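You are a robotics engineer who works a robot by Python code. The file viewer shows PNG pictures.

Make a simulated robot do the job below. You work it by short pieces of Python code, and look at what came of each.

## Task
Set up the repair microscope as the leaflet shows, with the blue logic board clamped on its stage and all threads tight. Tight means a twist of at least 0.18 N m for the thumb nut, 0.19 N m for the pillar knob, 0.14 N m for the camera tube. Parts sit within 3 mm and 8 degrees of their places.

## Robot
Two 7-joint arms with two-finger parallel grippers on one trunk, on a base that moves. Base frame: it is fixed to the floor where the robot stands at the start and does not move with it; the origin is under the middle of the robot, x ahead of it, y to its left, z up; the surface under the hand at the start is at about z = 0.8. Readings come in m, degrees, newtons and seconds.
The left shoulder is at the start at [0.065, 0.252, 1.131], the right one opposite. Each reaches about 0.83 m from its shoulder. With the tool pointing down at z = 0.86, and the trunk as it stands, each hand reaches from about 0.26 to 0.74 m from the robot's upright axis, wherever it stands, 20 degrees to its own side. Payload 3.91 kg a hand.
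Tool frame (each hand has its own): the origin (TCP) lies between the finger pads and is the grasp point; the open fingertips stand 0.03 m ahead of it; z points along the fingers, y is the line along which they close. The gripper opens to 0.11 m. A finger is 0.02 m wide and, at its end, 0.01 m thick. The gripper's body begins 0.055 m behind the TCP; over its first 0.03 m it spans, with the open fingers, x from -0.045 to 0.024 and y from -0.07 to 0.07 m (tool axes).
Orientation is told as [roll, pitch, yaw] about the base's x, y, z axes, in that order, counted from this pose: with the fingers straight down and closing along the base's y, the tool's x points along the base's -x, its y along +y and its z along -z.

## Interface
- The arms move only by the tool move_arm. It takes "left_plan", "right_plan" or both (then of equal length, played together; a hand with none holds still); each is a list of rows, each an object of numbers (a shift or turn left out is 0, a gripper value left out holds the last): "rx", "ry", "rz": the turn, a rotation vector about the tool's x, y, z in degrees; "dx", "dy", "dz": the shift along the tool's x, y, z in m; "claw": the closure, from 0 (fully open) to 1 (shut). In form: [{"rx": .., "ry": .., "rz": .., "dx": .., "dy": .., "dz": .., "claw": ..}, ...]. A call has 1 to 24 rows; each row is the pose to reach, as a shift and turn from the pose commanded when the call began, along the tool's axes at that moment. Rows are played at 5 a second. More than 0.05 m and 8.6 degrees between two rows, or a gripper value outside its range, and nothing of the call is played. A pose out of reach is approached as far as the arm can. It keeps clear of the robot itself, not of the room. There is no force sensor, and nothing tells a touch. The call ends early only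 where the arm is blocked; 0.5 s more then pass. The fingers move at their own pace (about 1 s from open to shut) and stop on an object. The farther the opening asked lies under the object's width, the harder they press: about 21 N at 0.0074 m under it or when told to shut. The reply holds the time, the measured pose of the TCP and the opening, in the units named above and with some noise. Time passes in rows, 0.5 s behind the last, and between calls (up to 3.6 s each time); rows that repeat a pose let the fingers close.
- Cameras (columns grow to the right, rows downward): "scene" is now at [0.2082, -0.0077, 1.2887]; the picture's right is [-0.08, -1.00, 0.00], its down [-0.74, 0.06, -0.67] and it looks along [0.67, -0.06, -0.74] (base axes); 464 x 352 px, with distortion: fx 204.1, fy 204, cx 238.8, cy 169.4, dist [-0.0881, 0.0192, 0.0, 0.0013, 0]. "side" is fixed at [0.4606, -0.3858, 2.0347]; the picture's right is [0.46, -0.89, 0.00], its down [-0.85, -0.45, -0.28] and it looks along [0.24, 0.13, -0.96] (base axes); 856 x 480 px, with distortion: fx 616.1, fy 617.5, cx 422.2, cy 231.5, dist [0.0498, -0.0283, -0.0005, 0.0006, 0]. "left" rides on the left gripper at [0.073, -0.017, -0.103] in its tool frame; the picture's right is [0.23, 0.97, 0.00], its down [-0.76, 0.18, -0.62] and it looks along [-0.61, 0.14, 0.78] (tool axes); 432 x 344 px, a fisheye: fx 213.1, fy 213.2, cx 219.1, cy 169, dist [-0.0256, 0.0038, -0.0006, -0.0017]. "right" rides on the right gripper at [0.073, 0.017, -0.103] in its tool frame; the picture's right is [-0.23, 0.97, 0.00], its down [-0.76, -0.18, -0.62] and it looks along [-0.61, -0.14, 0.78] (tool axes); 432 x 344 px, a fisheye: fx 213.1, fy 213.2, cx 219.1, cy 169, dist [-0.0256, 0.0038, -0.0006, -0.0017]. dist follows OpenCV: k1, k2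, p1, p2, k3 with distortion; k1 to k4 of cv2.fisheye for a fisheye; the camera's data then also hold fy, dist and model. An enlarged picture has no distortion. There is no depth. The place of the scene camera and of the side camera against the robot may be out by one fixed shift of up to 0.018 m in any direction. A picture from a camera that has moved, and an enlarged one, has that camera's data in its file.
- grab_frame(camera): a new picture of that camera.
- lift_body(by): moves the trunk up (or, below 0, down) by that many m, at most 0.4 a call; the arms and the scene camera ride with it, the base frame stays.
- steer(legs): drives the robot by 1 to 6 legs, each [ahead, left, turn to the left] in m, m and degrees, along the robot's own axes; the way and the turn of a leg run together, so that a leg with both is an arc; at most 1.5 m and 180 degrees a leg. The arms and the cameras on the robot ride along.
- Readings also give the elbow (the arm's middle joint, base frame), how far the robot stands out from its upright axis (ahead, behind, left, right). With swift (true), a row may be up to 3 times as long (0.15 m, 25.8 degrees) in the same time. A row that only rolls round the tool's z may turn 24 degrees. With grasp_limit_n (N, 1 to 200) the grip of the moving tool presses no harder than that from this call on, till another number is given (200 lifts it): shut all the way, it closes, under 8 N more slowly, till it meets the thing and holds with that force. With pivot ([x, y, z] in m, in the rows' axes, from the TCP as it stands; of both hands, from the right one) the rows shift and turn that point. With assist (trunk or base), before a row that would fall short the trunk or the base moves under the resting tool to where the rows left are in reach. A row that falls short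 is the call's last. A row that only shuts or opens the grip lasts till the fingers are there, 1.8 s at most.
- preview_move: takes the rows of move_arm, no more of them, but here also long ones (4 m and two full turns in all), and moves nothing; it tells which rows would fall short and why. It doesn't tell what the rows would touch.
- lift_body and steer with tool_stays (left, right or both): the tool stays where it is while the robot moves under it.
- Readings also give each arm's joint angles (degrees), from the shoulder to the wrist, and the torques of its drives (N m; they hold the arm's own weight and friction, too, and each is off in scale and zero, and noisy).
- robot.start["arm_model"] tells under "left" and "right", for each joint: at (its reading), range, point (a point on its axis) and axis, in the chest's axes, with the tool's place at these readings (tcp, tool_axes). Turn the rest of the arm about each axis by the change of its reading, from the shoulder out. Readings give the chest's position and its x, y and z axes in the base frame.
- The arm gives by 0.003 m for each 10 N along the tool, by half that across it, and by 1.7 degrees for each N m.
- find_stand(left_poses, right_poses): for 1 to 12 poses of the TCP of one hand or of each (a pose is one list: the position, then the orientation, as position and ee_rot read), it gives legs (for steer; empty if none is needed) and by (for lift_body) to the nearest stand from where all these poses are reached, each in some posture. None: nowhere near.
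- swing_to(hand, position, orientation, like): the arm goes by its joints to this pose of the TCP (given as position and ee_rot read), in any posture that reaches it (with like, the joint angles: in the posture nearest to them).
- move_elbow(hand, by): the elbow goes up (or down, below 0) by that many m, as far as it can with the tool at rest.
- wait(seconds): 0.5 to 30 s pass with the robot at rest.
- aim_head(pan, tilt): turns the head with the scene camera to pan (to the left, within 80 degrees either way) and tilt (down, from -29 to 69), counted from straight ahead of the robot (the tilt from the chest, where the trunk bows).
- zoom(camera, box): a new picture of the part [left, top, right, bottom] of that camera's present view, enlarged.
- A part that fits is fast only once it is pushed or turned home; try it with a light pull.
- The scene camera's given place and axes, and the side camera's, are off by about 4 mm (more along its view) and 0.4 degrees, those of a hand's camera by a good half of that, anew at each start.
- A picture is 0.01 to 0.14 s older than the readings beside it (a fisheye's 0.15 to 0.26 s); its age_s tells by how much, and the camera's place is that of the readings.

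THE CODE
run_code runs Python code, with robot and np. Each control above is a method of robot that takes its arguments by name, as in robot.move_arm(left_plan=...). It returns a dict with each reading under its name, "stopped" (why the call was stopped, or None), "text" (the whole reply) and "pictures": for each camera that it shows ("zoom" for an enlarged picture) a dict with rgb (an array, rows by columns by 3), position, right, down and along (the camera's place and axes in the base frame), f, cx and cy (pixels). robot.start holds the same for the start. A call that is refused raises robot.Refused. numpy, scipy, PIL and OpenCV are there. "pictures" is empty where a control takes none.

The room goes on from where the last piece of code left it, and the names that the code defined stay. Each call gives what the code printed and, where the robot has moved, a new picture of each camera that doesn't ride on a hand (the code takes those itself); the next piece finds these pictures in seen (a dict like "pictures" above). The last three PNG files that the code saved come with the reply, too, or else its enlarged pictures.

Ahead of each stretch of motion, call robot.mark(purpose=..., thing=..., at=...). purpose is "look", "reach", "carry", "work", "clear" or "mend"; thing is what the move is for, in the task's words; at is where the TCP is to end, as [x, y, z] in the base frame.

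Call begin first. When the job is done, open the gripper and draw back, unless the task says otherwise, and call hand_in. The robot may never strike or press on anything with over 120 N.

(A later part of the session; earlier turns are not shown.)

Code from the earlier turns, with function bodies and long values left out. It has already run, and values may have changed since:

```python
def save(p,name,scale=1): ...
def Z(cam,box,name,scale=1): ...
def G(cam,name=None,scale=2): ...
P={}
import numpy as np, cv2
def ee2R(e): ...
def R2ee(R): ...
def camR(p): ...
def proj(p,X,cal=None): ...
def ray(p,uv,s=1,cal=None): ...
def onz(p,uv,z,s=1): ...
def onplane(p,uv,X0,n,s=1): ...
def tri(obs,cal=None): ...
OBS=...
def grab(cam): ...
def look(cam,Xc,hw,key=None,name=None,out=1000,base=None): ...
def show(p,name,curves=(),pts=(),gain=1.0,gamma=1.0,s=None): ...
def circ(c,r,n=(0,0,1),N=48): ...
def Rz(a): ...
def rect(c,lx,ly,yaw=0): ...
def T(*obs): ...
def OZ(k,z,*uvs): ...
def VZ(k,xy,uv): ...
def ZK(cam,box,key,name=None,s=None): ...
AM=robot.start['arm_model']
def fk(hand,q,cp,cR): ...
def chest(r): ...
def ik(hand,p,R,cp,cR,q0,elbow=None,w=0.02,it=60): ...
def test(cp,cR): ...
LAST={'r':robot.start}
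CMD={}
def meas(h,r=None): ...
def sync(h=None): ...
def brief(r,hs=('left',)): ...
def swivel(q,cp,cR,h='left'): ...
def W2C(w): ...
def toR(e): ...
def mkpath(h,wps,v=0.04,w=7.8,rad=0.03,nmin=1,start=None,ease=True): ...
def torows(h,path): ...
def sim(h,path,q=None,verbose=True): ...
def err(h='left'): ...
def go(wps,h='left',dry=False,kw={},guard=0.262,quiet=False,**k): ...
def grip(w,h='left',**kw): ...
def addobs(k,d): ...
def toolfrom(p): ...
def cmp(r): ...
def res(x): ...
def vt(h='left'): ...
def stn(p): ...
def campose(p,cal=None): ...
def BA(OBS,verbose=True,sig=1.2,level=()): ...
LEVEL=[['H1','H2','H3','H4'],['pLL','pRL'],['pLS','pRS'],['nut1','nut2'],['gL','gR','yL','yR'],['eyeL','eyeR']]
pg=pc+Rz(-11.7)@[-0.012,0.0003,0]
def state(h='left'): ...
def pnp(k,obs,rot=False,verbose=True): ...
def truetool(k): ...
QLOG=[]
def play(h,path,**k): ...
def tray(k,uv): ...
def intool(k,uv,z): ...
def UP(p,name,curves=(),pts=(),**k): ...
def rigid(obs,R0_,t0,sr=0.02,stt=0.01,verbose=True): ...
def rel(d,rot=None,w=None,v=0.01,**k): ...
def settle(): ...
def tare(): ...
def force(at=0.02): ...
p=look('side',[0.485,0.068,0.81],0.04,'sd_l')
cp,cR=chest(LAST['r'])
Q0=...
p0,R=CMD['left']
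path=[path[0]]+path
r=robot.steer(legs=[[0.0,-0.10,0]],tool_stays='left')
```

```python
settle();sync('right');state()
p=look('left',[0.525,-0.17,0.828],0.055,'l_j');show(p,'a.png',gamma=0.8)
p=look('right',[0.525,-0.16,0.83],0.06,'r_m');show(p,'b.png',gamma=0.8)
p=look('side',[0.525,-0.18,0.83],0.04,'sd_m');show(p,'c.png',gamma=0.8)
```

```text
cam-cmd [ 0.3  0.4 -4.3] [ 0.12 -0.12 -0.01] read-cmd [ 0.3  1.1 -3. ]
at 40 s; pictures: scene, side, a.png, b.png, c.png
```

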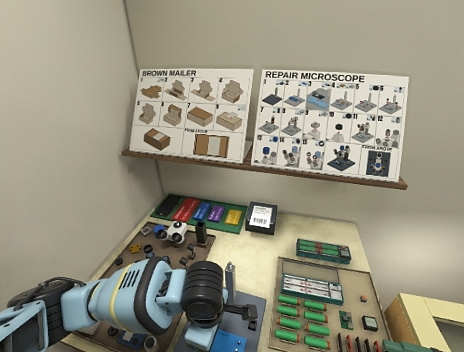

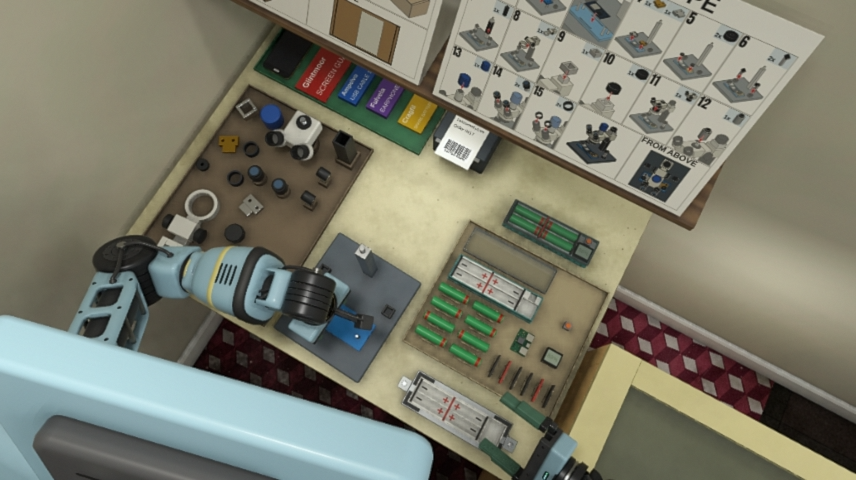

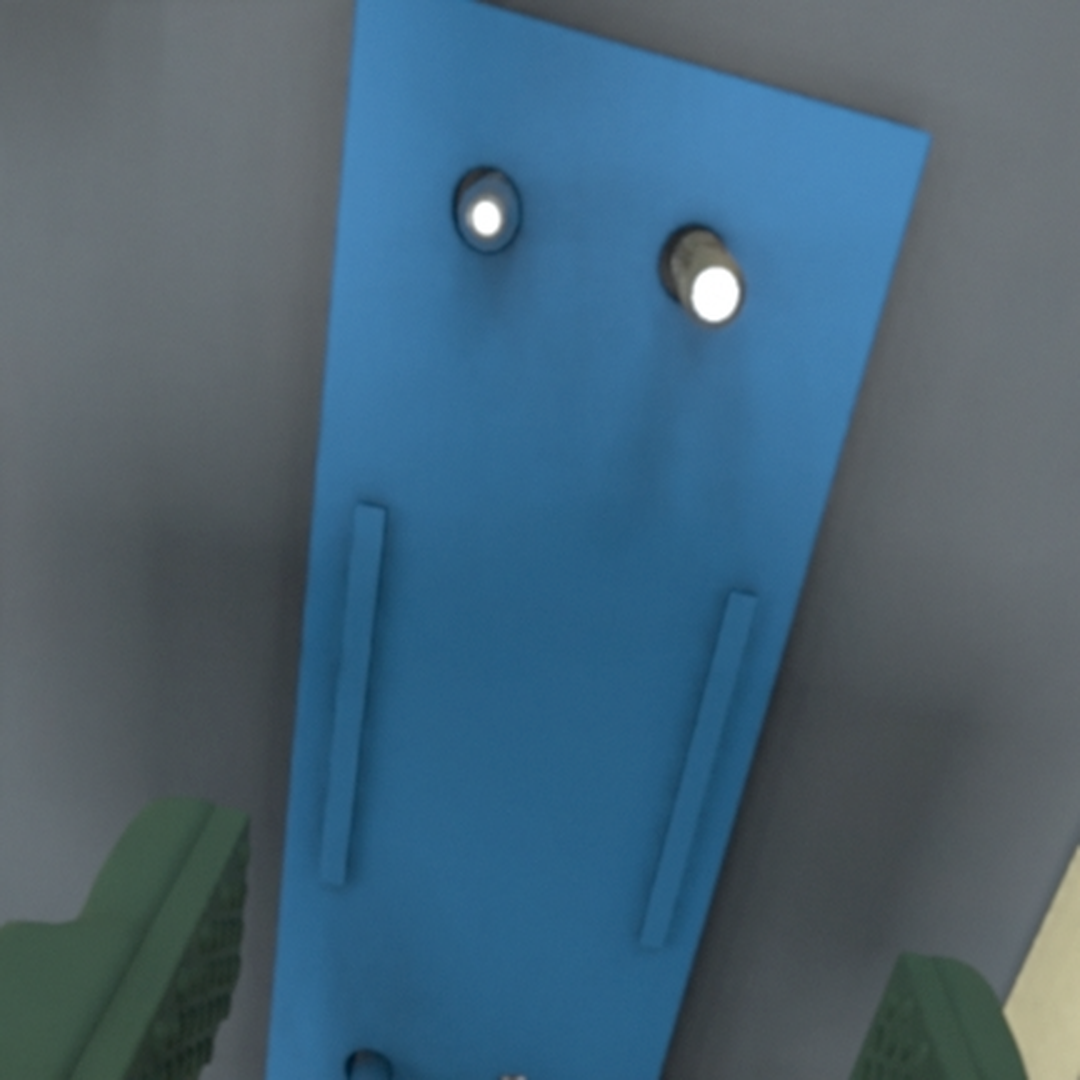

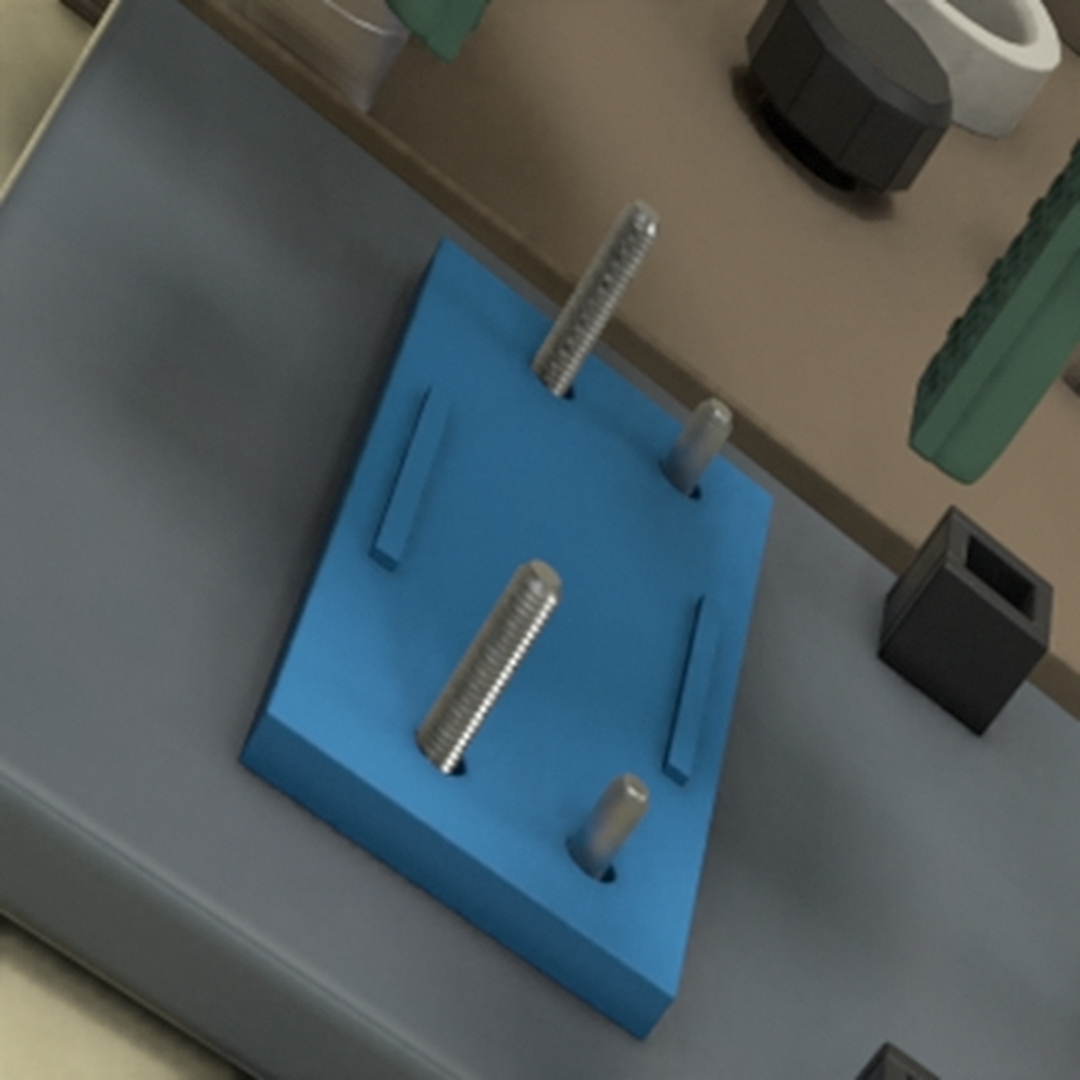

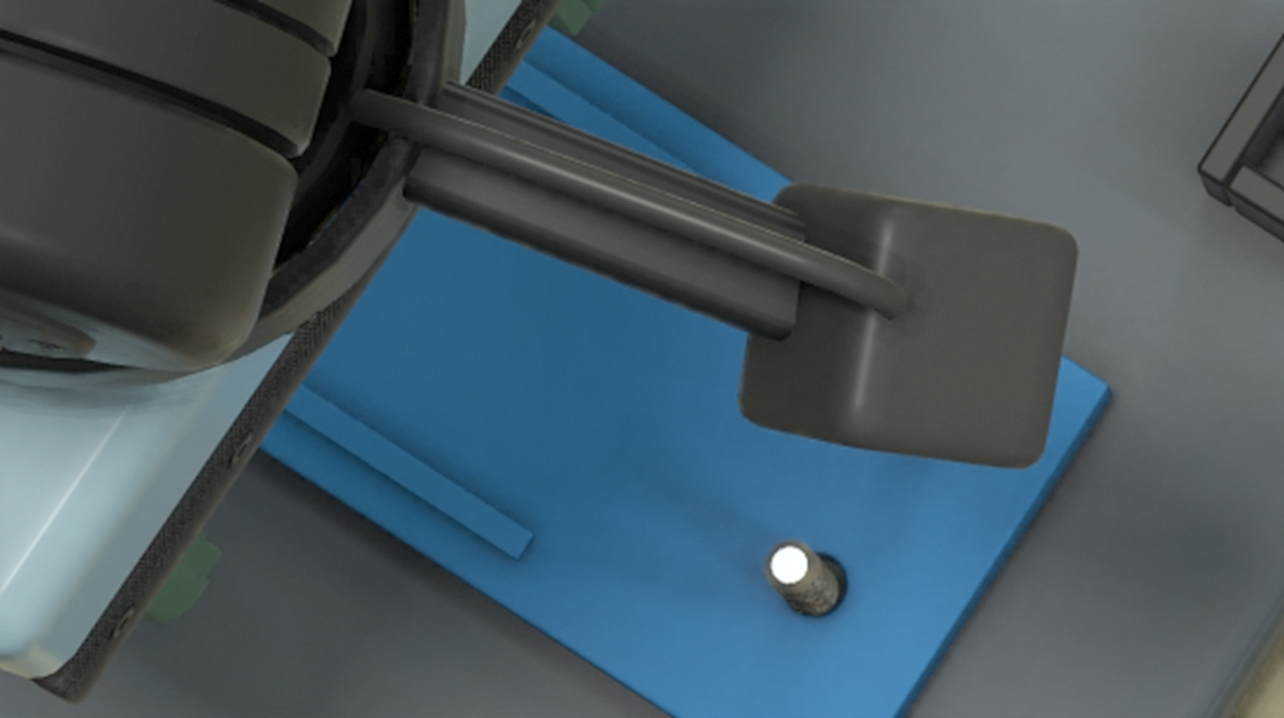

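```python
P['l_j']['st']='L2';P['r_m']['st']='R2';P['l_g']['st']='L3'
addobs('l_j',dict(pRL=(714,294),pRS=(485,217),rbR=(386,509),rfR=(730,593),sC3=(932,134)))
addobs('r_m',dict(pLL=(644,210),pLS=(717,408),pRL=(542,572),pRS=(634,783),rfR=(396,562),rbR=(667,767),sC3=(268,713),sC4=(675,997)))
addobs('sd_m',dict(pRL=(789,564),rfR=(533,536),sC4=(1108,387)))
addobs('l_g',dict(H4=(517,109),H3=(754,170),H2=(362,988),H1=(525,1015)))
LEVEL+= [['rfR','rbR'],['sC3','sC4']]
X=BA(OBS,level=LEVEL,verbose=['pLL','pLS','pRL','pRS','rfR','rbR','sC3','sC4','H1','H3','bFL','bFR','bNL','stud','nut1','gL','gR'])
a,b=truetool('l_j');print('true tool',a,R2ee(b),(a-CMD['left'][0])*1000)
rb=OZ('l_j',X['rfR'][2],(386,509),(730,593),(345,886),(640,946));print(rb,rb.mean(0),np.linalg.norm(rb[0]-rb[1]),np.linalg.norm(rb[2]-rb[3]),np.degrees(np.arctan2(*(rb[2]+rb[3]-rb[0]-rb[1])[1::-1])))
```

```text
left [3.92 1.07 2.12] [-0.06  0.1   0.12]
right [0.37 2.85 2.79] [-0.08 -0.32 -0.02]
scene [-5.99  8.13 -0.19] [-0.06 -0.1  -0.21]
side [-5.59  5.26 -7.95] [-0.04 -0.08 -0.07]
L0 [0.3  0.49 1.41] [-0.   -0.   -0.02]
L1 [ 1.12  0.8  -0.38] [ 0.03 -0.01  0.02]
L2 [-1.4   0.04 -0.16] [-0.01  0.01  0.01]
L3 [ 0.07 -1.    1.2 ] [-0.01 -0.01 -0.02]
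R0 [-1.15  1.64 -0.43] [-0.    0.    0.08]
R1 [ 0.01 -0.23 -0.1 ] [0.   0.01 0.03]
R2 [ 0.03  0.02 -0.09] [-0.    0.02 -0.03]
finger res [-1.2 -1.9 -1.4 -0.6  0.  -2.3] cost 35.9
H1 [0.6441 0.0066 0.809 ] [0.5, 0.4, 0.5, 0.5, 0.4, 1.3, 0.4]
H3 [0.5386 0.0281 0.809 ] [0.5, 0.8, 0.7, 0.9, 0.5, 0.5]
nut1 [0.4868 0.1294 0.8139] [0.2, 0.5, 0.3, 0.2]
bFL [0.5069 0.1027 0.8084] [1.1, 0.1, 0.4, 2.0]
bFR [0.5052 0.035  0.808 ] [0.8, 0.7, 1.0, 0.8]
bNL [0.4681 0.1033 0.8084] [0.2, 0.6, 0.6]
gL [0.6561 0.1307 0.8115] [0.5, 0.4, 0.3, 0.5]
gR [0.6495 0.1098 0.8116] [0.1, 0.1, 0.4, 0.5]
pLL [ 0.5219 -0.1013  0.8518] [0.6, 0.4, 0.1, 0.7, 0.2, 1.5, 0.9, 0.7, 0.7]
pLS [ 0.5438 -0.1032  0.8372] [0.3, 1.0, 1.0, 1.1, 0.2, 0.5, 1.9, 1.4, 1.0]
pRL [ 0.5133 -0.2089  0.8518] [0.4, 0.8, 1.0, 0.5, 0.4, 1.0, 1.6, 1.1, 2.0, 1.0]
pRS [ 0.5352 -0.2106  0.8372] [1.3, 0.2, 0.7, 0.3, 0.1, 0.0, 0.8, 1.2, 1.6]
stud [ 0.6404 -0.165   1.0007] [0.1, 0.0]
rbR [ 0.5449 -0.1812  0.8274] [1.8, 3.9]
rfR [ 0.5039 -0.1779  0.8275] [1.4, 1.0, 1.3]
sC3 [ 0.4923 -0.223   0.8256] [0.9, 1.1]
sC4 [ 0.5493 -0.2277  0.8257] [1.3, 0.5]
true tool [ 0.5189 -0.1496  0.9006] [-0.1067 -0.12   85.0548] [-1.1338  0.4278 -4.4375]
[[ 0.5447 -0.1812  0.8275]
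 [ 0.504  -0.1777  0.8275]
 [ 0.5482 -0.1335  0.8275]
 [ 0.5074 -0.1302  0.8275]] [ 0.5261 -0.1556  0.8275] 0.04085281772452867 0.04099740852221368 85.89934677749821
at 40 s; pictures: none, as the robot has not moved
```

```python
CMD['left']=(CMD['left'][0]+[-0.0011,0.0004,-0.0044],CMD['left'][1])
ZF=0.801;RIB=rb.mean(0)
_sim=sim
def sim(h,path,q=None,verbose=True):
    rg=AM['left']['range'][5];rg[0]=-106.0
    try: return _sim(h,path,q,verbose)
    finally: rg[0]=-115.0
bc=(X['bFR']+X['bNL'])/2;byaw=88.6
wp=[([0.505,-0.04,0.905],[0,0,87],0.047),([bc[0],bc[1],0.90],[0,0,byaw]),([bc[0],bc[1],0.853],None,None,0.02)]
go(wp,dry=True)
robot.mark(purpose='reach',thing='blue logic board',at=[bc[0],bc[1],0.836])
go(wp);settle();state()
p=look('left',[bc[0],bc[1],0.812],0.045,'l_k');show(p,'a.png',[rect(bc,0.0677,0.0388,byaw)],gamma=0.7)
p=look('right',[bc[0],bc[1],0.815],0.04,'r_n');show(p,'b.png',gamma=0.7)
```

```text
sim left rows 9 err 0.0000 elbow ymax 0.288 zmin 1.043 end [0.292 0.283 1.149] q [ 35.  74. -60. 126.  57. -73. 141.] j6 -102..-73 j7 141..160 j2min 39
preview: every row is in reach
Traceback (most recent call last):
  File "code52", line 13, in <module>
    go(wp);settle();state()
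    ~~^^^^
  File "code38", line 7, in play
    r=_play(h,path,**k)
Exception: elbow near wall 0.288
at 40 s; pictures: scene, side
```

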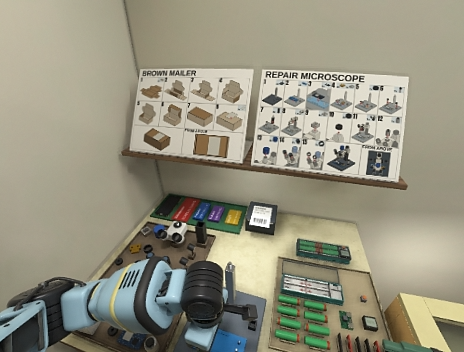

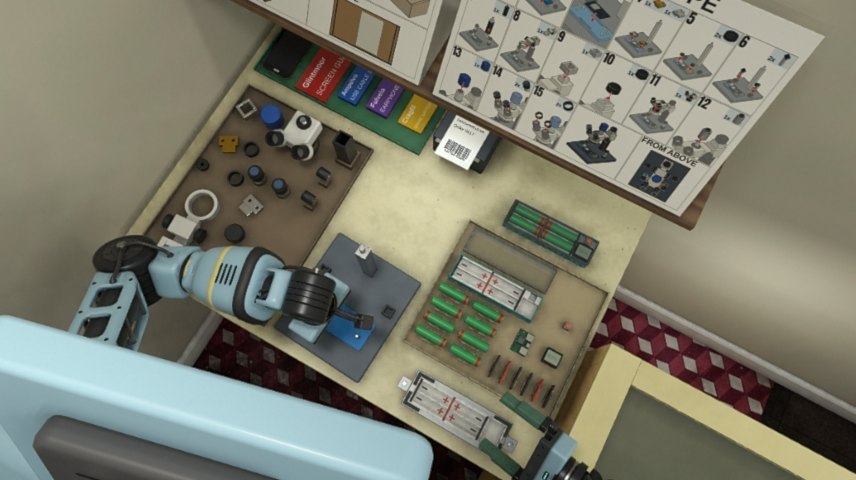

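```python
src=r'''
def posture(p,R,j6=-104,swmin=25,q0=None):
    r=LAST['r'];cp,cR=chest(r);sh=cp+cR@[0.02,0.252,0];q=np.array(r['left_joint angles'] if q0 is None else q0,float)
    p=np.array(p,float);wr=p-R[:,2]*0.19;u=wr-sh;u/=np.linalg.norm(u);d=np.array([0,0,-1.]);d-=u*(d@u);d/=np.linalg.norm(d);s=np.cross(u,d)
    yaw=R2ee(R)[2];q=np.array([35,30,-35,100,40,-95,np.clip(yaw+30,-160,160)],float) if q0 is None else q
    for sw in range(swmin,110,2):
        el=(sh+wr)/2+0.25*(d*np.cos(np.radians(sw))+s*np.sin(np.radians(sw)))
        q,e,a,elb=ik('left',p,R,cp,cR,q,elbow=el,it=40)
        if q[5]>=j6 and e<1e-3: break
    return q,e,elb
def swing(p,R,dry=False,q=None,**k):
    R=toR(R);p=np.array(p,float);r=LAST['r'];cp,cR=chest(r);q0=np.array(r['left_joint angles'])
    if q is None: q,e,elb=posture(p,R,**k)
    else: q,e,a,elb=ik('left',p,R,cp,cR,q)
    tr=[fk('left',q0+(q-q0)*s,cp,cR) for s in np.linspace(0,1,9)]
    ey=max(t[2][3][1] for t in tr)
    print('swing q',q.round(0),'err %.4f'%e,'sw %.0f'%swivel(q,cp,cR),'elbow',elb.round(3),'ymax %.3f'%ey)
    if dry:
        for t in tr: print('   tip',(t[0]+t[1][:,2]*0.03).round(3),R2ee(t[1]).round(0))
        return q
    assert e<1e-3 and ey<0.26
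    r=robot.swing_to(hand='left',position=[float(v) for v in p],orientation=[float(v) for v in R2ee(R)],like=[float(v) for v in q])
    CMD['left']=(p,R);brief(r);e=err();print('  err mm',e[0].round(2),'deg',e[1].round(2));return r
'''
open('lib6.py','w').write(src); exec(src)
q=swing([bc[0],bc[1],0.895],[0,0,byaw],dry=True)
```

```text
swing q [   2.   50.   -6.  131.   49. -104.  124.] err 0.0000 sw 59 elbow [0.225 0.224 1.031] ymax 0.224
   tip [ 0.519 -0.149  0.873] [-0. -0. 85.]
   tip [ 0.519 -0.135  0.871] [ 1.  2. 86.]
   tip [ 0.518 -0.117  0.869] [ 1.  4. 87.]
   tip [ 0.517 -0.093  0.866] [ 1.  6. 87.]
   tip [ 0.514 -0.065  0.863] [ 1.  6. 88.]
   tip [ 0.51  -0.035  0.861] [ 1.  5. 89.]
   tip [ 0.504 -0.001  0.86 ] [ 1.  4. 89.]
   tip [0.496 0.034 0.861] [ 0.  2. 89.]
   tip [0.487 0.069 0.865] [ 0. -0. 89.]
at 40 s; pictures: none, as the robot has not moved
```

```python
robot.mark(purpose='reach',thing='blue logic board',at=[bc[0],bc[1],0.836])
swing([bc[0],bc[1],0.90],[0,0,byaw])
go([([bc[0],bc[1],0.852],None,0.047)],v=0.02);settle();state()
p=look('left',[bc[0],bc[1],0.812],0.045,'l_k');show(p,'a.png',[rect(bc,0.0677,0.0388,byaw)],gamma=0.7)
p=look('right',[bc[0],bc[1],0.815],0.04,'r_n');show(p,'b.png',gamma=0.7)
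```

```text
swing q [   2.   52.   -7.  131.   51. -103.  125.] err 0.0000 sw 61 elbow [0.229 0.231 1.04 ] ymax 0.231
left t 42.2 pos [0.4862, 0.0695, 0.9003] rot [0.1, 0.2, 88.7] w 0.0665 
  q [2.3, 54.4, -8.3, 131.7, 52.5, -101.0, 126.7] tq [2.64, 9.25, 5.73, 3.91, 0.22, 0.15, 0.17] elb [0.2311, 0.2371, 1.0483]
  err mm [-0.44  0.33  0.3 ] deg [-0.2  0.1  0.1]
left t 43.4 pos [0.4854, 0.0685, 0.8512] rot [0.1, 0.3, 88.7] w 0.0474 
  q [0.3, 51.6, -12.4, 126.0, 46.2, -94.9, 123.5] tq [2.39, 9.52, 5.65, 4.7, 0.23, 0.26, 0.16] elb [0.2217, 0.2287, 1.033]
  err mm [-1.24 -0.67 -0.8 ] deg [-0.3   0.11  0.1 ]
cam-cmd [-0.8  1.  -0.8] [-0.12 -0.04  0.21] read-cmd [-1.1 -0.6 -0.4]
at 44 s; pictures: scene, side, a.png, b.png
```

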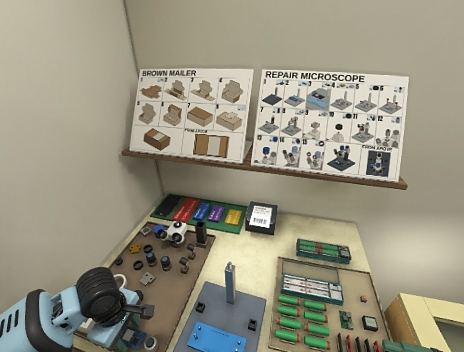

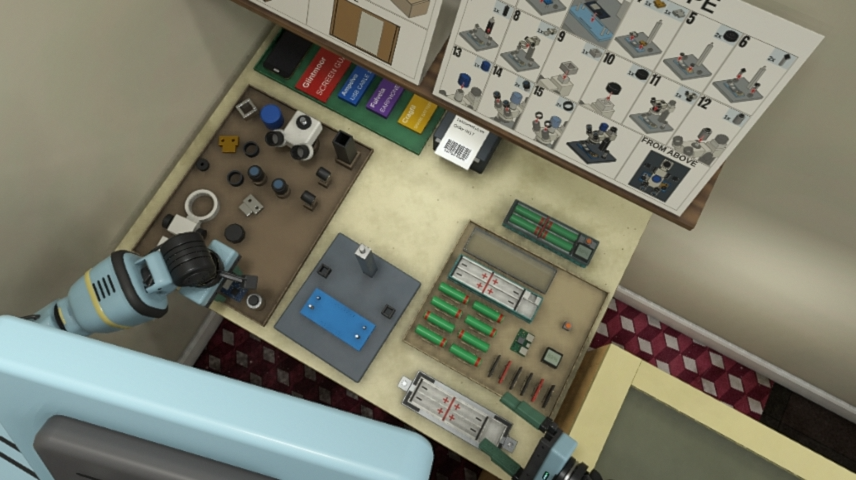

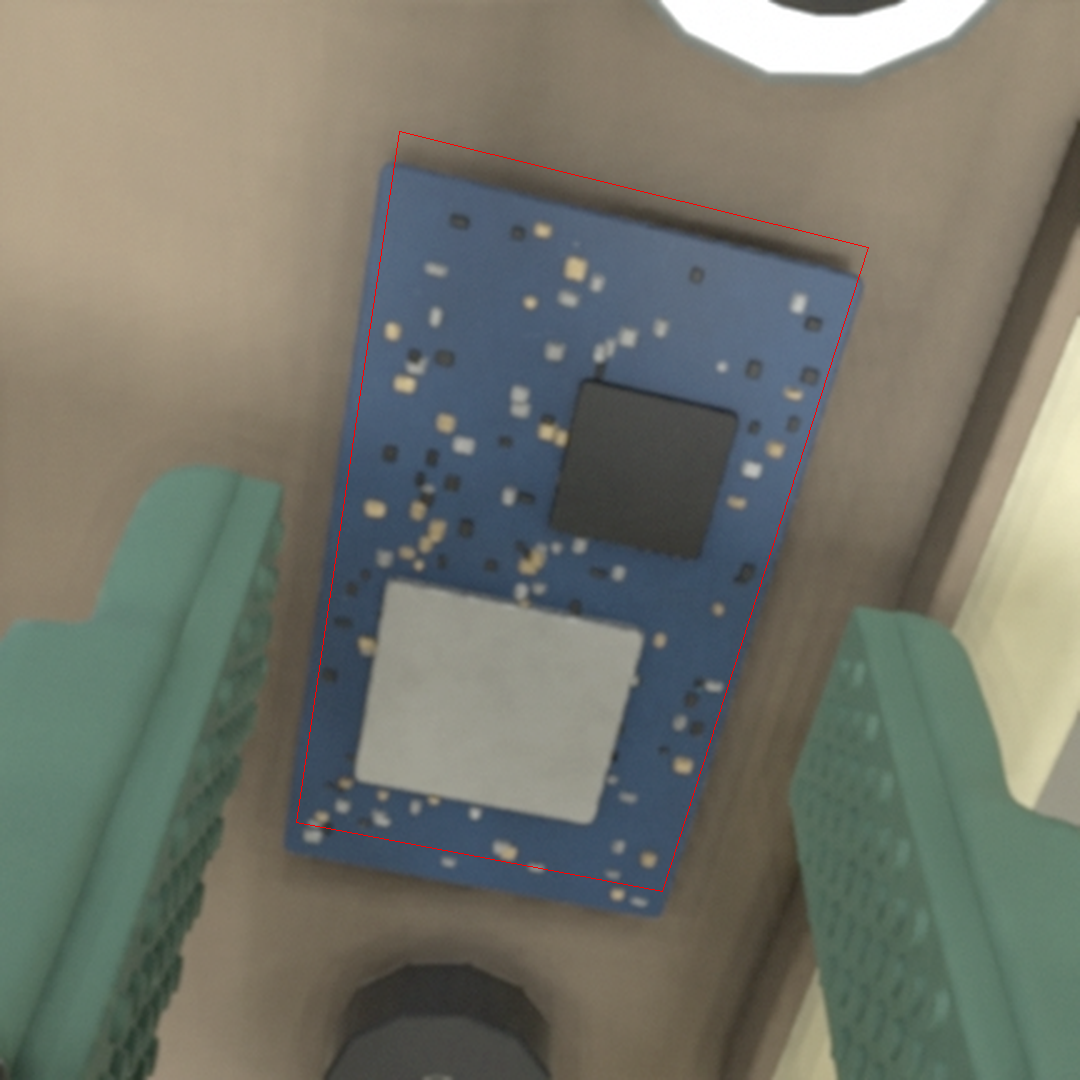

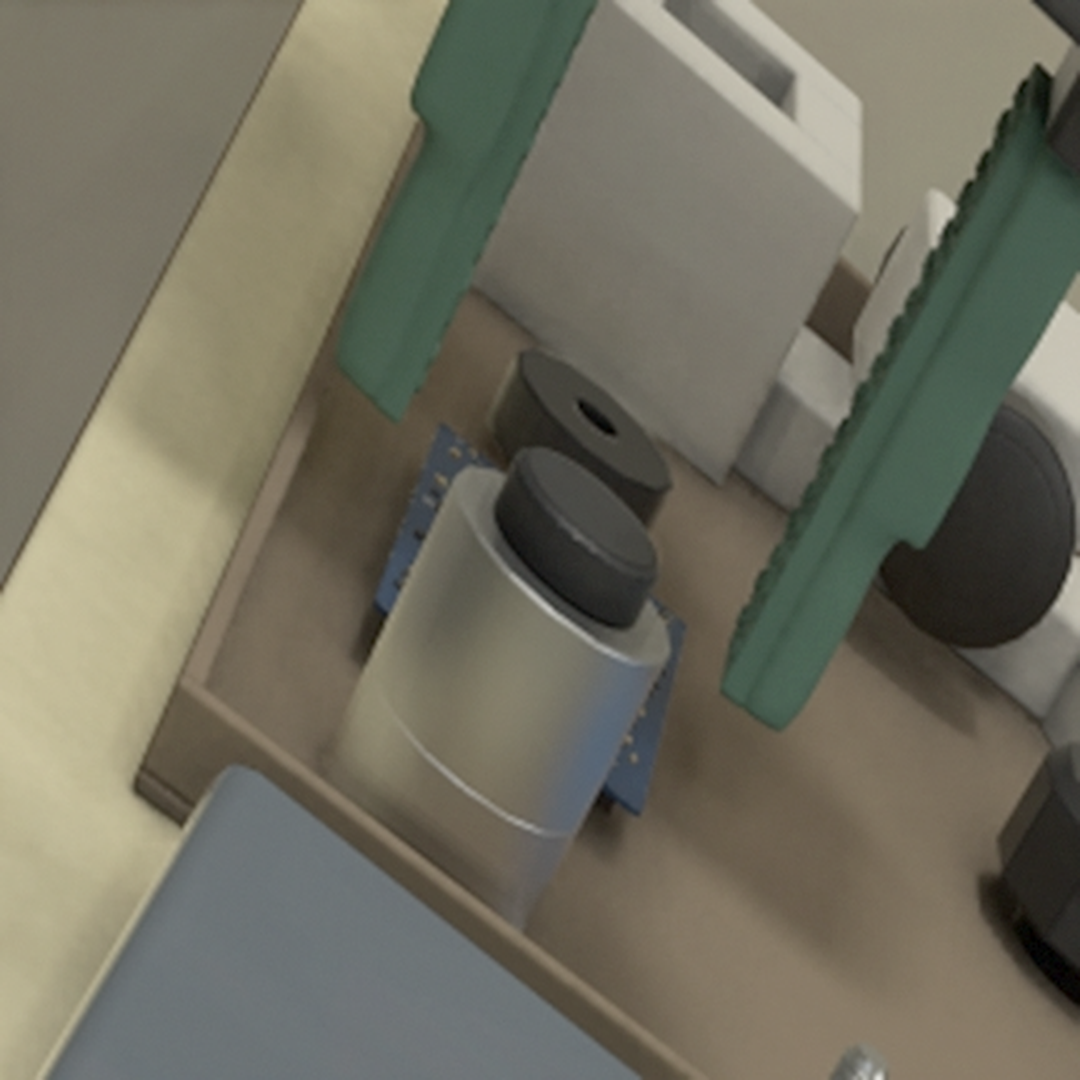

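```python
def q4(c,l,w,yaw): return np.array(c)+np.array([[l/2,-w/2,0],[-l/2,-w/2,0],[-l/2,w/2,0],[l/2,w/2,0]])@Rz(yaw).T  # FL,FR,NR,NL
print(OZ('sd_c',0.8083,(349,371),(541,481),(275,484)))
print([intool('l_k',uv,0.852-0.8083).round(4) for uv in((285,850),(384,163),(864,280),(661,917))])
for wd in(0.0392,):
    B=q4([bc[0],bc[1],0.8083],0.0677,wd,byaw)
    pnp('l_k',list(zip(B,((285,850),(384,163),(864,280),(661,917)))))
    a,b=truetool('l_k');print(a,R2ee(b),(a-CMD['left'][0])*1000)
    pnp('r_n',list(zip(B,((685,622),(641,805),(377,602),(441,424)))))
    for uv,sg in(((399,419),1),((722,692),-1)): print(onplane(P['r_n'],uv,a+b@[0.0097,0,0],b[:,0],2.5),a+b@[0.0097,sg*0.0242,0.0295])
```

```text
[[0.5067 0.1026 0.8083]
 [0.505  0.035  0.8083]
 [0.4681 0.1034 0.8083]]
[array([-0.0371, -0.021 ,  0.0437]), array([ 0.032 , -0.0209,  0.0437]), array([0.0319, 0.0194, 0.0437]), array([-0.037 ,  0.0194,  0.0437])]
pnp l_k [-0.42 -1.87 -2.34] [ 0.01  0.01 -0.06] res [ 0.8  0.1  2.4 -0.5 -0.6 -1.  -3.2  1.6]
[0.4855 0.0683 0.8489] [-0.0332  0.1074 88.7487] [-1.1086 -0.8737 -3.0895]
pnp r_n [-0.1  -2.03 -0.63] [ 0.01  0.06 -0.02] res [-0.5  0.9 -1.5  3.7  0.7 -2.5  1.2 -1.9]
[0.4609 0.0591 0.8193] [0.4611 0.0591 0.8194]
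[0.5104 0.058  0.8186] [0.5095 0.058  0.8194]
at 44 s; pictures: none, as the robot has not moved
```

```python
CMD['left']=(CMD['left'][0]+[-0.0011,-0.0009,-0.003],CMD['left'][1])
OFF=np.array([-0.0007,-0.0005,-0.002])
go([([bc[0],bc[1],0.8357],None)],v=0.007)
grip(0.0);settle();state()
p=look('left',CMD['left'][0]+[0,0,-0.027],0.045,'l_k2');show(p,'a.png',gamma=0.7)
p=look('right',[bc[0],bc[1],0.815],0.04,'r_n2');show(p,'b.png',gamma=0.7)
```

```text
left t 44.8 pos [0.4869, 0.0701, 0.8371] rot [0.1, 0.2, 88.7] w 0.0474 
  q [0.0, 51.0, -13.3, 124.1, 44.9, -93.2, 122.5] tq [1.47, 9.01, 5.73, 4.69, 0.24, 0.31, 0.09] elb [0.2206, 0.2257, 1.0322]
  err mm [0.26 0.93 1.4 ] deg [-0.2  0.1  0.1]
left t 45.9 pos [0.4869, 0.07, 0.8371] rot [0.1, 0.2, 88.7] w 0.0391 
  q [0.0, 51.0, -13.2, 124.1, 44.9, -93.2, 122.5] tq [1.64, 9.37, 5.77, 4.53, 0.3, 0.25, 0.12] elb [0.2206, 0.2257, 1.0322]
  err mm [0.26 0.83 1.4 ] deg [-0.2  0.1  0.1]
cam-cmd [0.1 1.9 0.7] [-0.04  0.05  0.21] read-cmd [0.3 0.8 1.4]
at 46 s; pictures: scene, side, a.png, b.png
```

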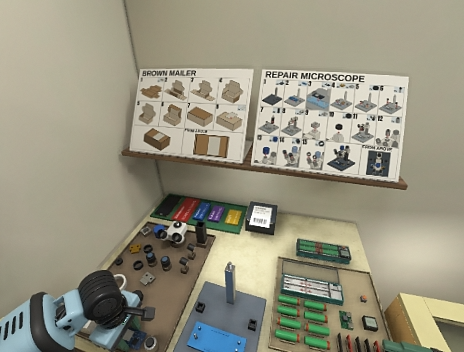

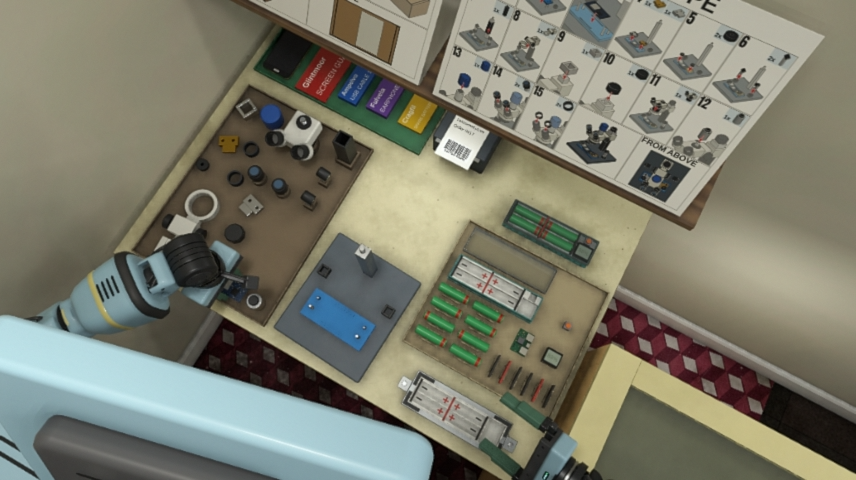

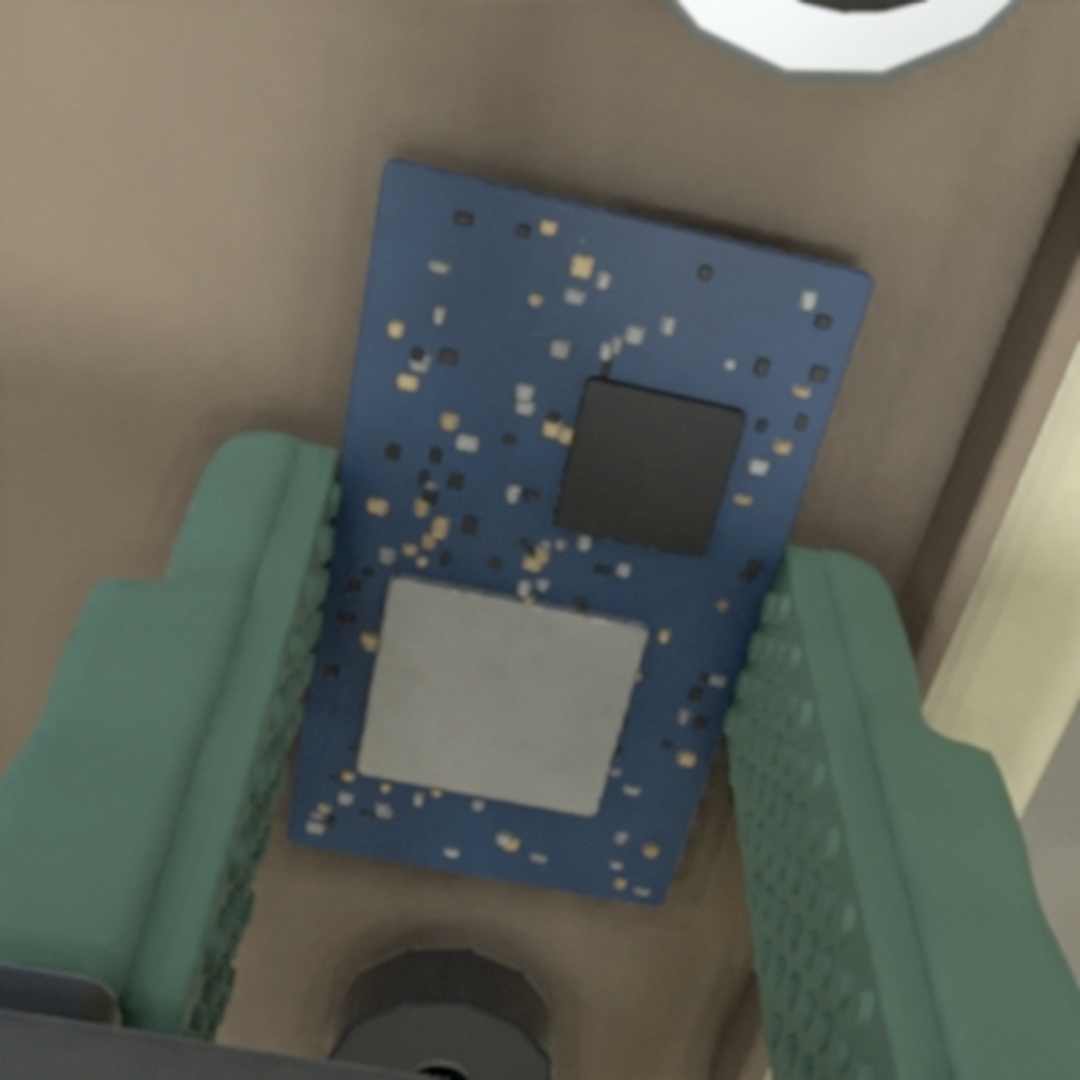

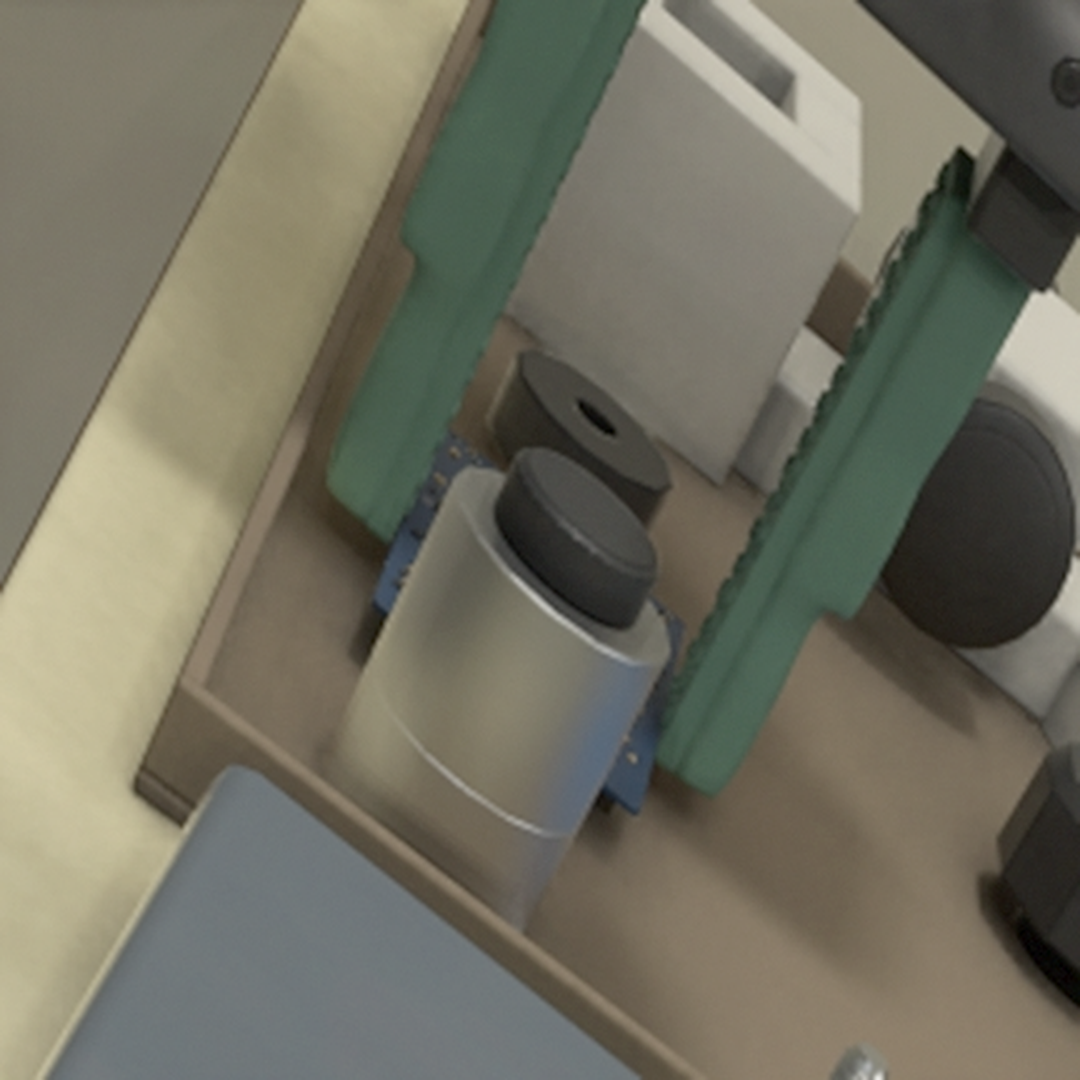

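```python
bt=np.array([intool('l_k2',uv,0.0274) for uv in((289,842),(388,158),(874,276),(664,907))]);print(bt,bt.mean(0),np.degrees(np.arctan2(*(bt[1]+bt[2]-bt[0]-bt[3])[1::-1])))
bd=(X['pLL']+X['pLS']-X['pRL']-X['pRS']);BY=np.degrees(np.arctan2(bd[1],bd[0]))-90;print(BY)
Rb=ee2R([0,0,85.6]);tb=RIB-Rb@bt.mean(0);tb[2]=0
robot.mark(purpose='carry',thing='blue logic board',at=list(tb+[0,0,0.858]))
wp=[([bc[0],bc[1],0.90],None,None,0.025),(tb+[0,0,0.90],Rb),(tb+[0,0,0.864],None,None,0.015)]
sim('left',mkpath('left',wp))
go(wp);settle();state()
p=look('left',RIB+[0,-0.015,0.003],0.05,'l_m');show(p,'a.png',gamma=0.8)
p=look('right',RIB+[0,-0.01,0.005],0.045,'r_o');show(p,'b.png',gamma=0.8)
```

```text
[[-0.0326 -0.0196  0.0274]
 [ 0.0351 -0.0196  0.0274]
 [ 0.035   0.0195  0.0274]
 [-0.0324  0.0198  0.0274]] [0.0013 0.     0.0274] -0.13786682853267848
-4.565675202543559
sim left rows 11 err 0.0000 elbow ymax 0.232 zmin 1.012 end [0.405 0.126 1.012] q [  44.   32.  -64.  119.   46. -102.  156.] j6 -106..-95 j7 123..158 j2min 32
left t 48.9 pos [0.5277, -0.1525, 0.8659] rot [0.0, -0.1, 85.5] w 0.0391 
  q [36.2, 28.3, -54.1, 119.4, 39.3, -108.1, 149.4] tq [6.87, 1.25, 5.15, 5.25, 0.21, 0.32, 0.1] elb [0.3805, 0.108, 0.984]
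  err mm [1.49 1.88 1.9 ] deg [ 0.1  -0.01 -0.1 ]
cam-cmd [0.1 2.1 0.5] [ 0.08 -0.21 -0.06] read-cmd [1.3 1.9 2.4]
at 49 s; pictures: scene, side, a.png, b.png
```

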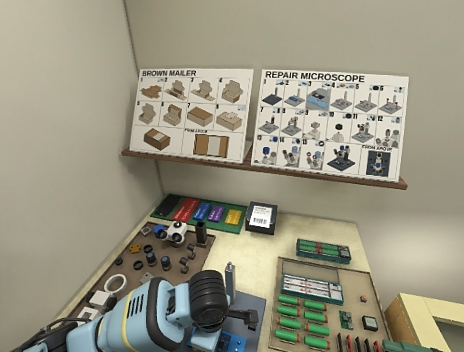

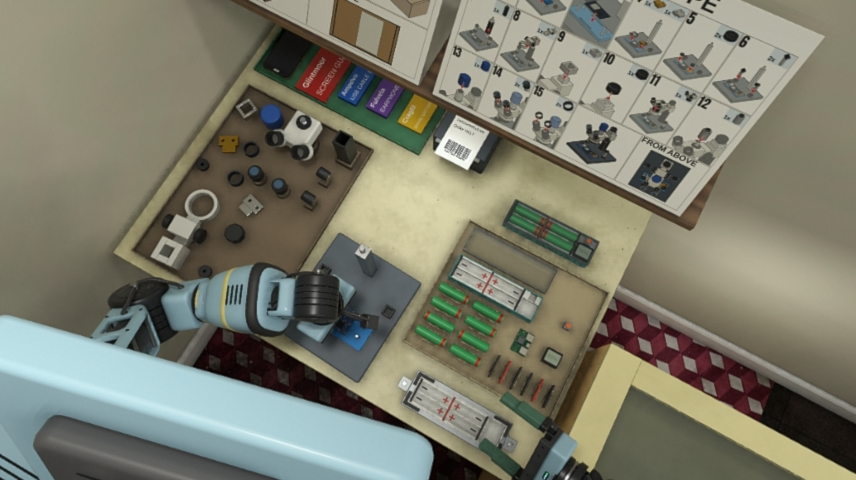

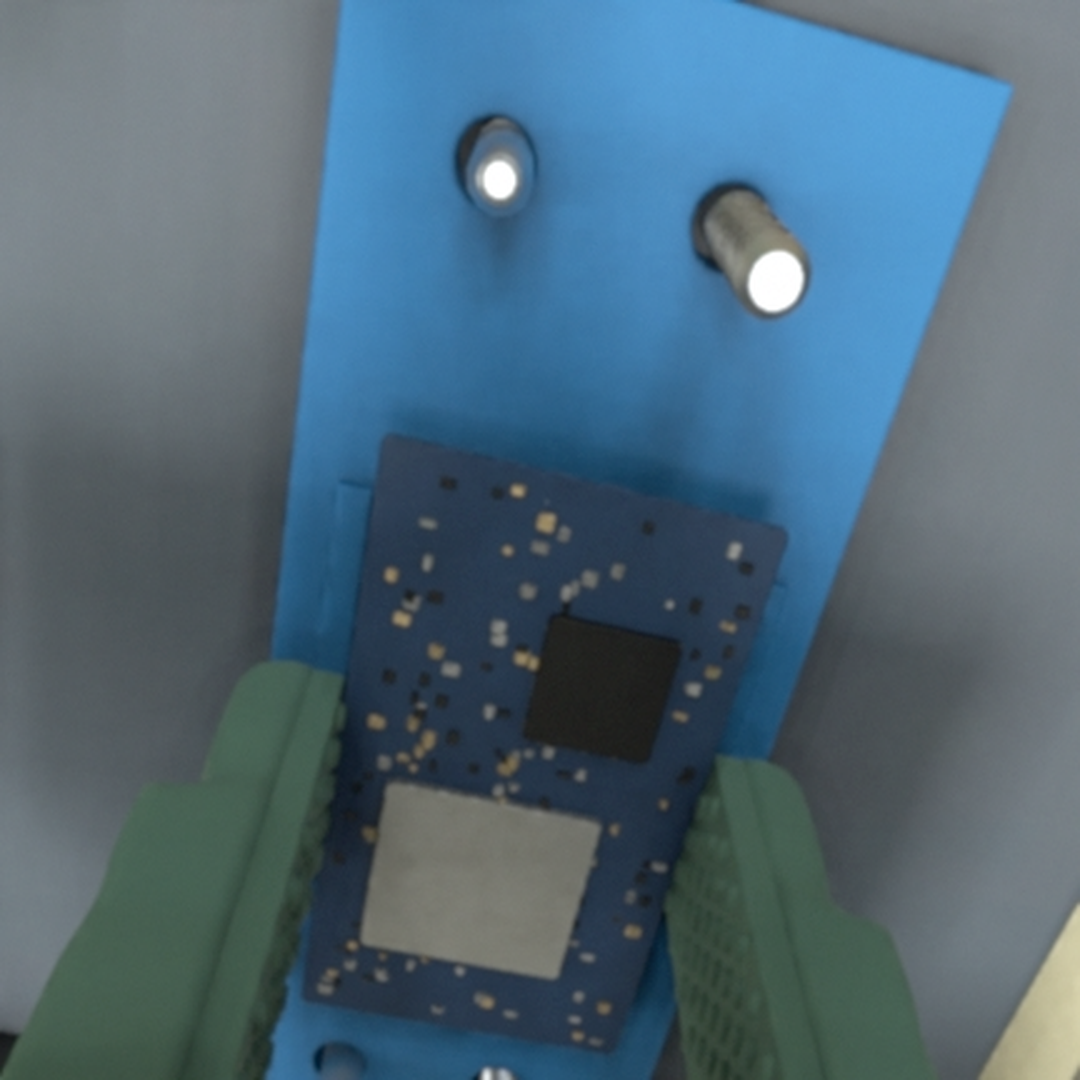

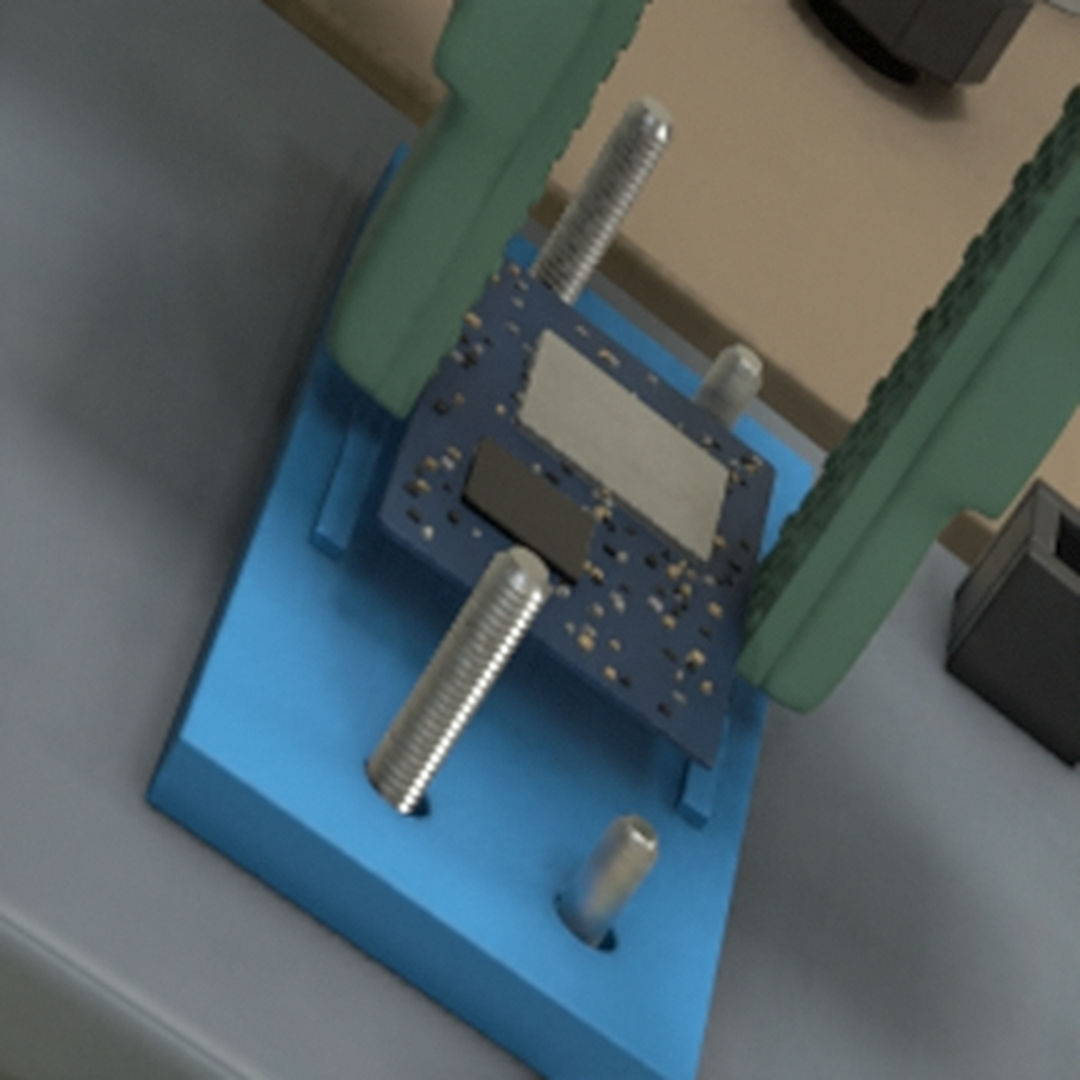

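```python
def PN(k,**d): return pnp(k,[(X[n],uv) for n,uv in d.items()])
PN('l_m',pRL=(775,281),pRS=(498,179),sC3=(1013,87))
PN('r_o',pLL=(652,108),pLS=(743,355),pRL=(526,562),pRS=(638,827),sC3=(181,738),rfR=(337,551),rbR=(679,804))
BL=q4([0,0,0],0.0677,0.0392,0)
ob=[('l_m',BL[i],uv) for i,uv in enumerate(((302,997),(386,433),(790,529),(611,1053)))]+[('r_o',BL[2],(381,513)),('r_o',BL[1],(716,757)),('r_o',BL[0],(776,469))]
Rq,tq=rigid(ob,Rz(85.9),RIB+[0,0,0.009]);print(tq,(tq-RIB)*1000)
a,b=truetool('l_m');print(a,(a-CMD['left'][0])*1000)
PC=np.mean([X[n] for n in('pLL','pLS','pRL','pRS')],axis=0);print('nominal centre',PC+Rz(BY)@[-0.00305,0,0],RIB)
```

```text
pnp l_m [-0.12 -0.63  0.08] [-0.02 -0.01  0.05] res [-0.2  1.1  0.8  1.4 -0.6 -2.8]
pnp r_o [ 0.09  0.98 -0.25] [-0.01  0.01 -0.05] res [-0.3  0.2  0.2  1.8 -0.5  0.2  0.9  1.5 -1.9 -0.3  2.1 -0.8 -0.3 -2.5]
shift [0.26 1.25 0.66] turn [-0.58 -0.59 -0.6 ] res [-1.5  0.6 -1.2 -1.7  0.2  0.8 -1.7 -1.1  0.2 -0.5 -0.9 -0.  -2.6 -2. ]
[ 0.5263 -0.1544  0.8371] [0.2581 1.2465 9.6619]
[ 0.5261 -0.1529  0.8645] [-0.0887  1.4513  0.512 ]
nominal centre [ 0.5255 -0.1558  0.8445] [ 0.5261 -0.1556  0.8275]
at 49 s; pictures: none, as the robot has not moved
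```

```python
rel([-0.3,-1.3,-6.8],rot=[0,0,0.3],v=0.004);settle();state()
p=look('right',RIB+[0,-0.01,0.005],0.045,'r_o');show(p,'a.png',gamma=0.8)
p=look('left',RIB+[0,-0.015,0.003],0.05,'l_m');show(p,'b.png',gamma=0.8)
```

```text
left t 50.3 pos [0.5271, -0.1554, 0.8601] rot [0.0, 0.0, 86.0] w 0.0391 
  q [35.8, 28.0, -54.4, 118.7, 38.6, -107.4, 149.6] tq [6.74, 0.39, 4.74, 4.23, 0.34, 0.28, 0.08] elb [0.3757, 0.1051, 0.9797]
  err mm [1.19 0.28 2.9 ] deg [0.  0.  0.1]
cam-cmd [0.2 1.2 2.8] [ 0.11 -0.09  0.19] read-cmd [1.2 0.3 2.9]
at 51 s; pictures: scene, side, a.png, b.png
```

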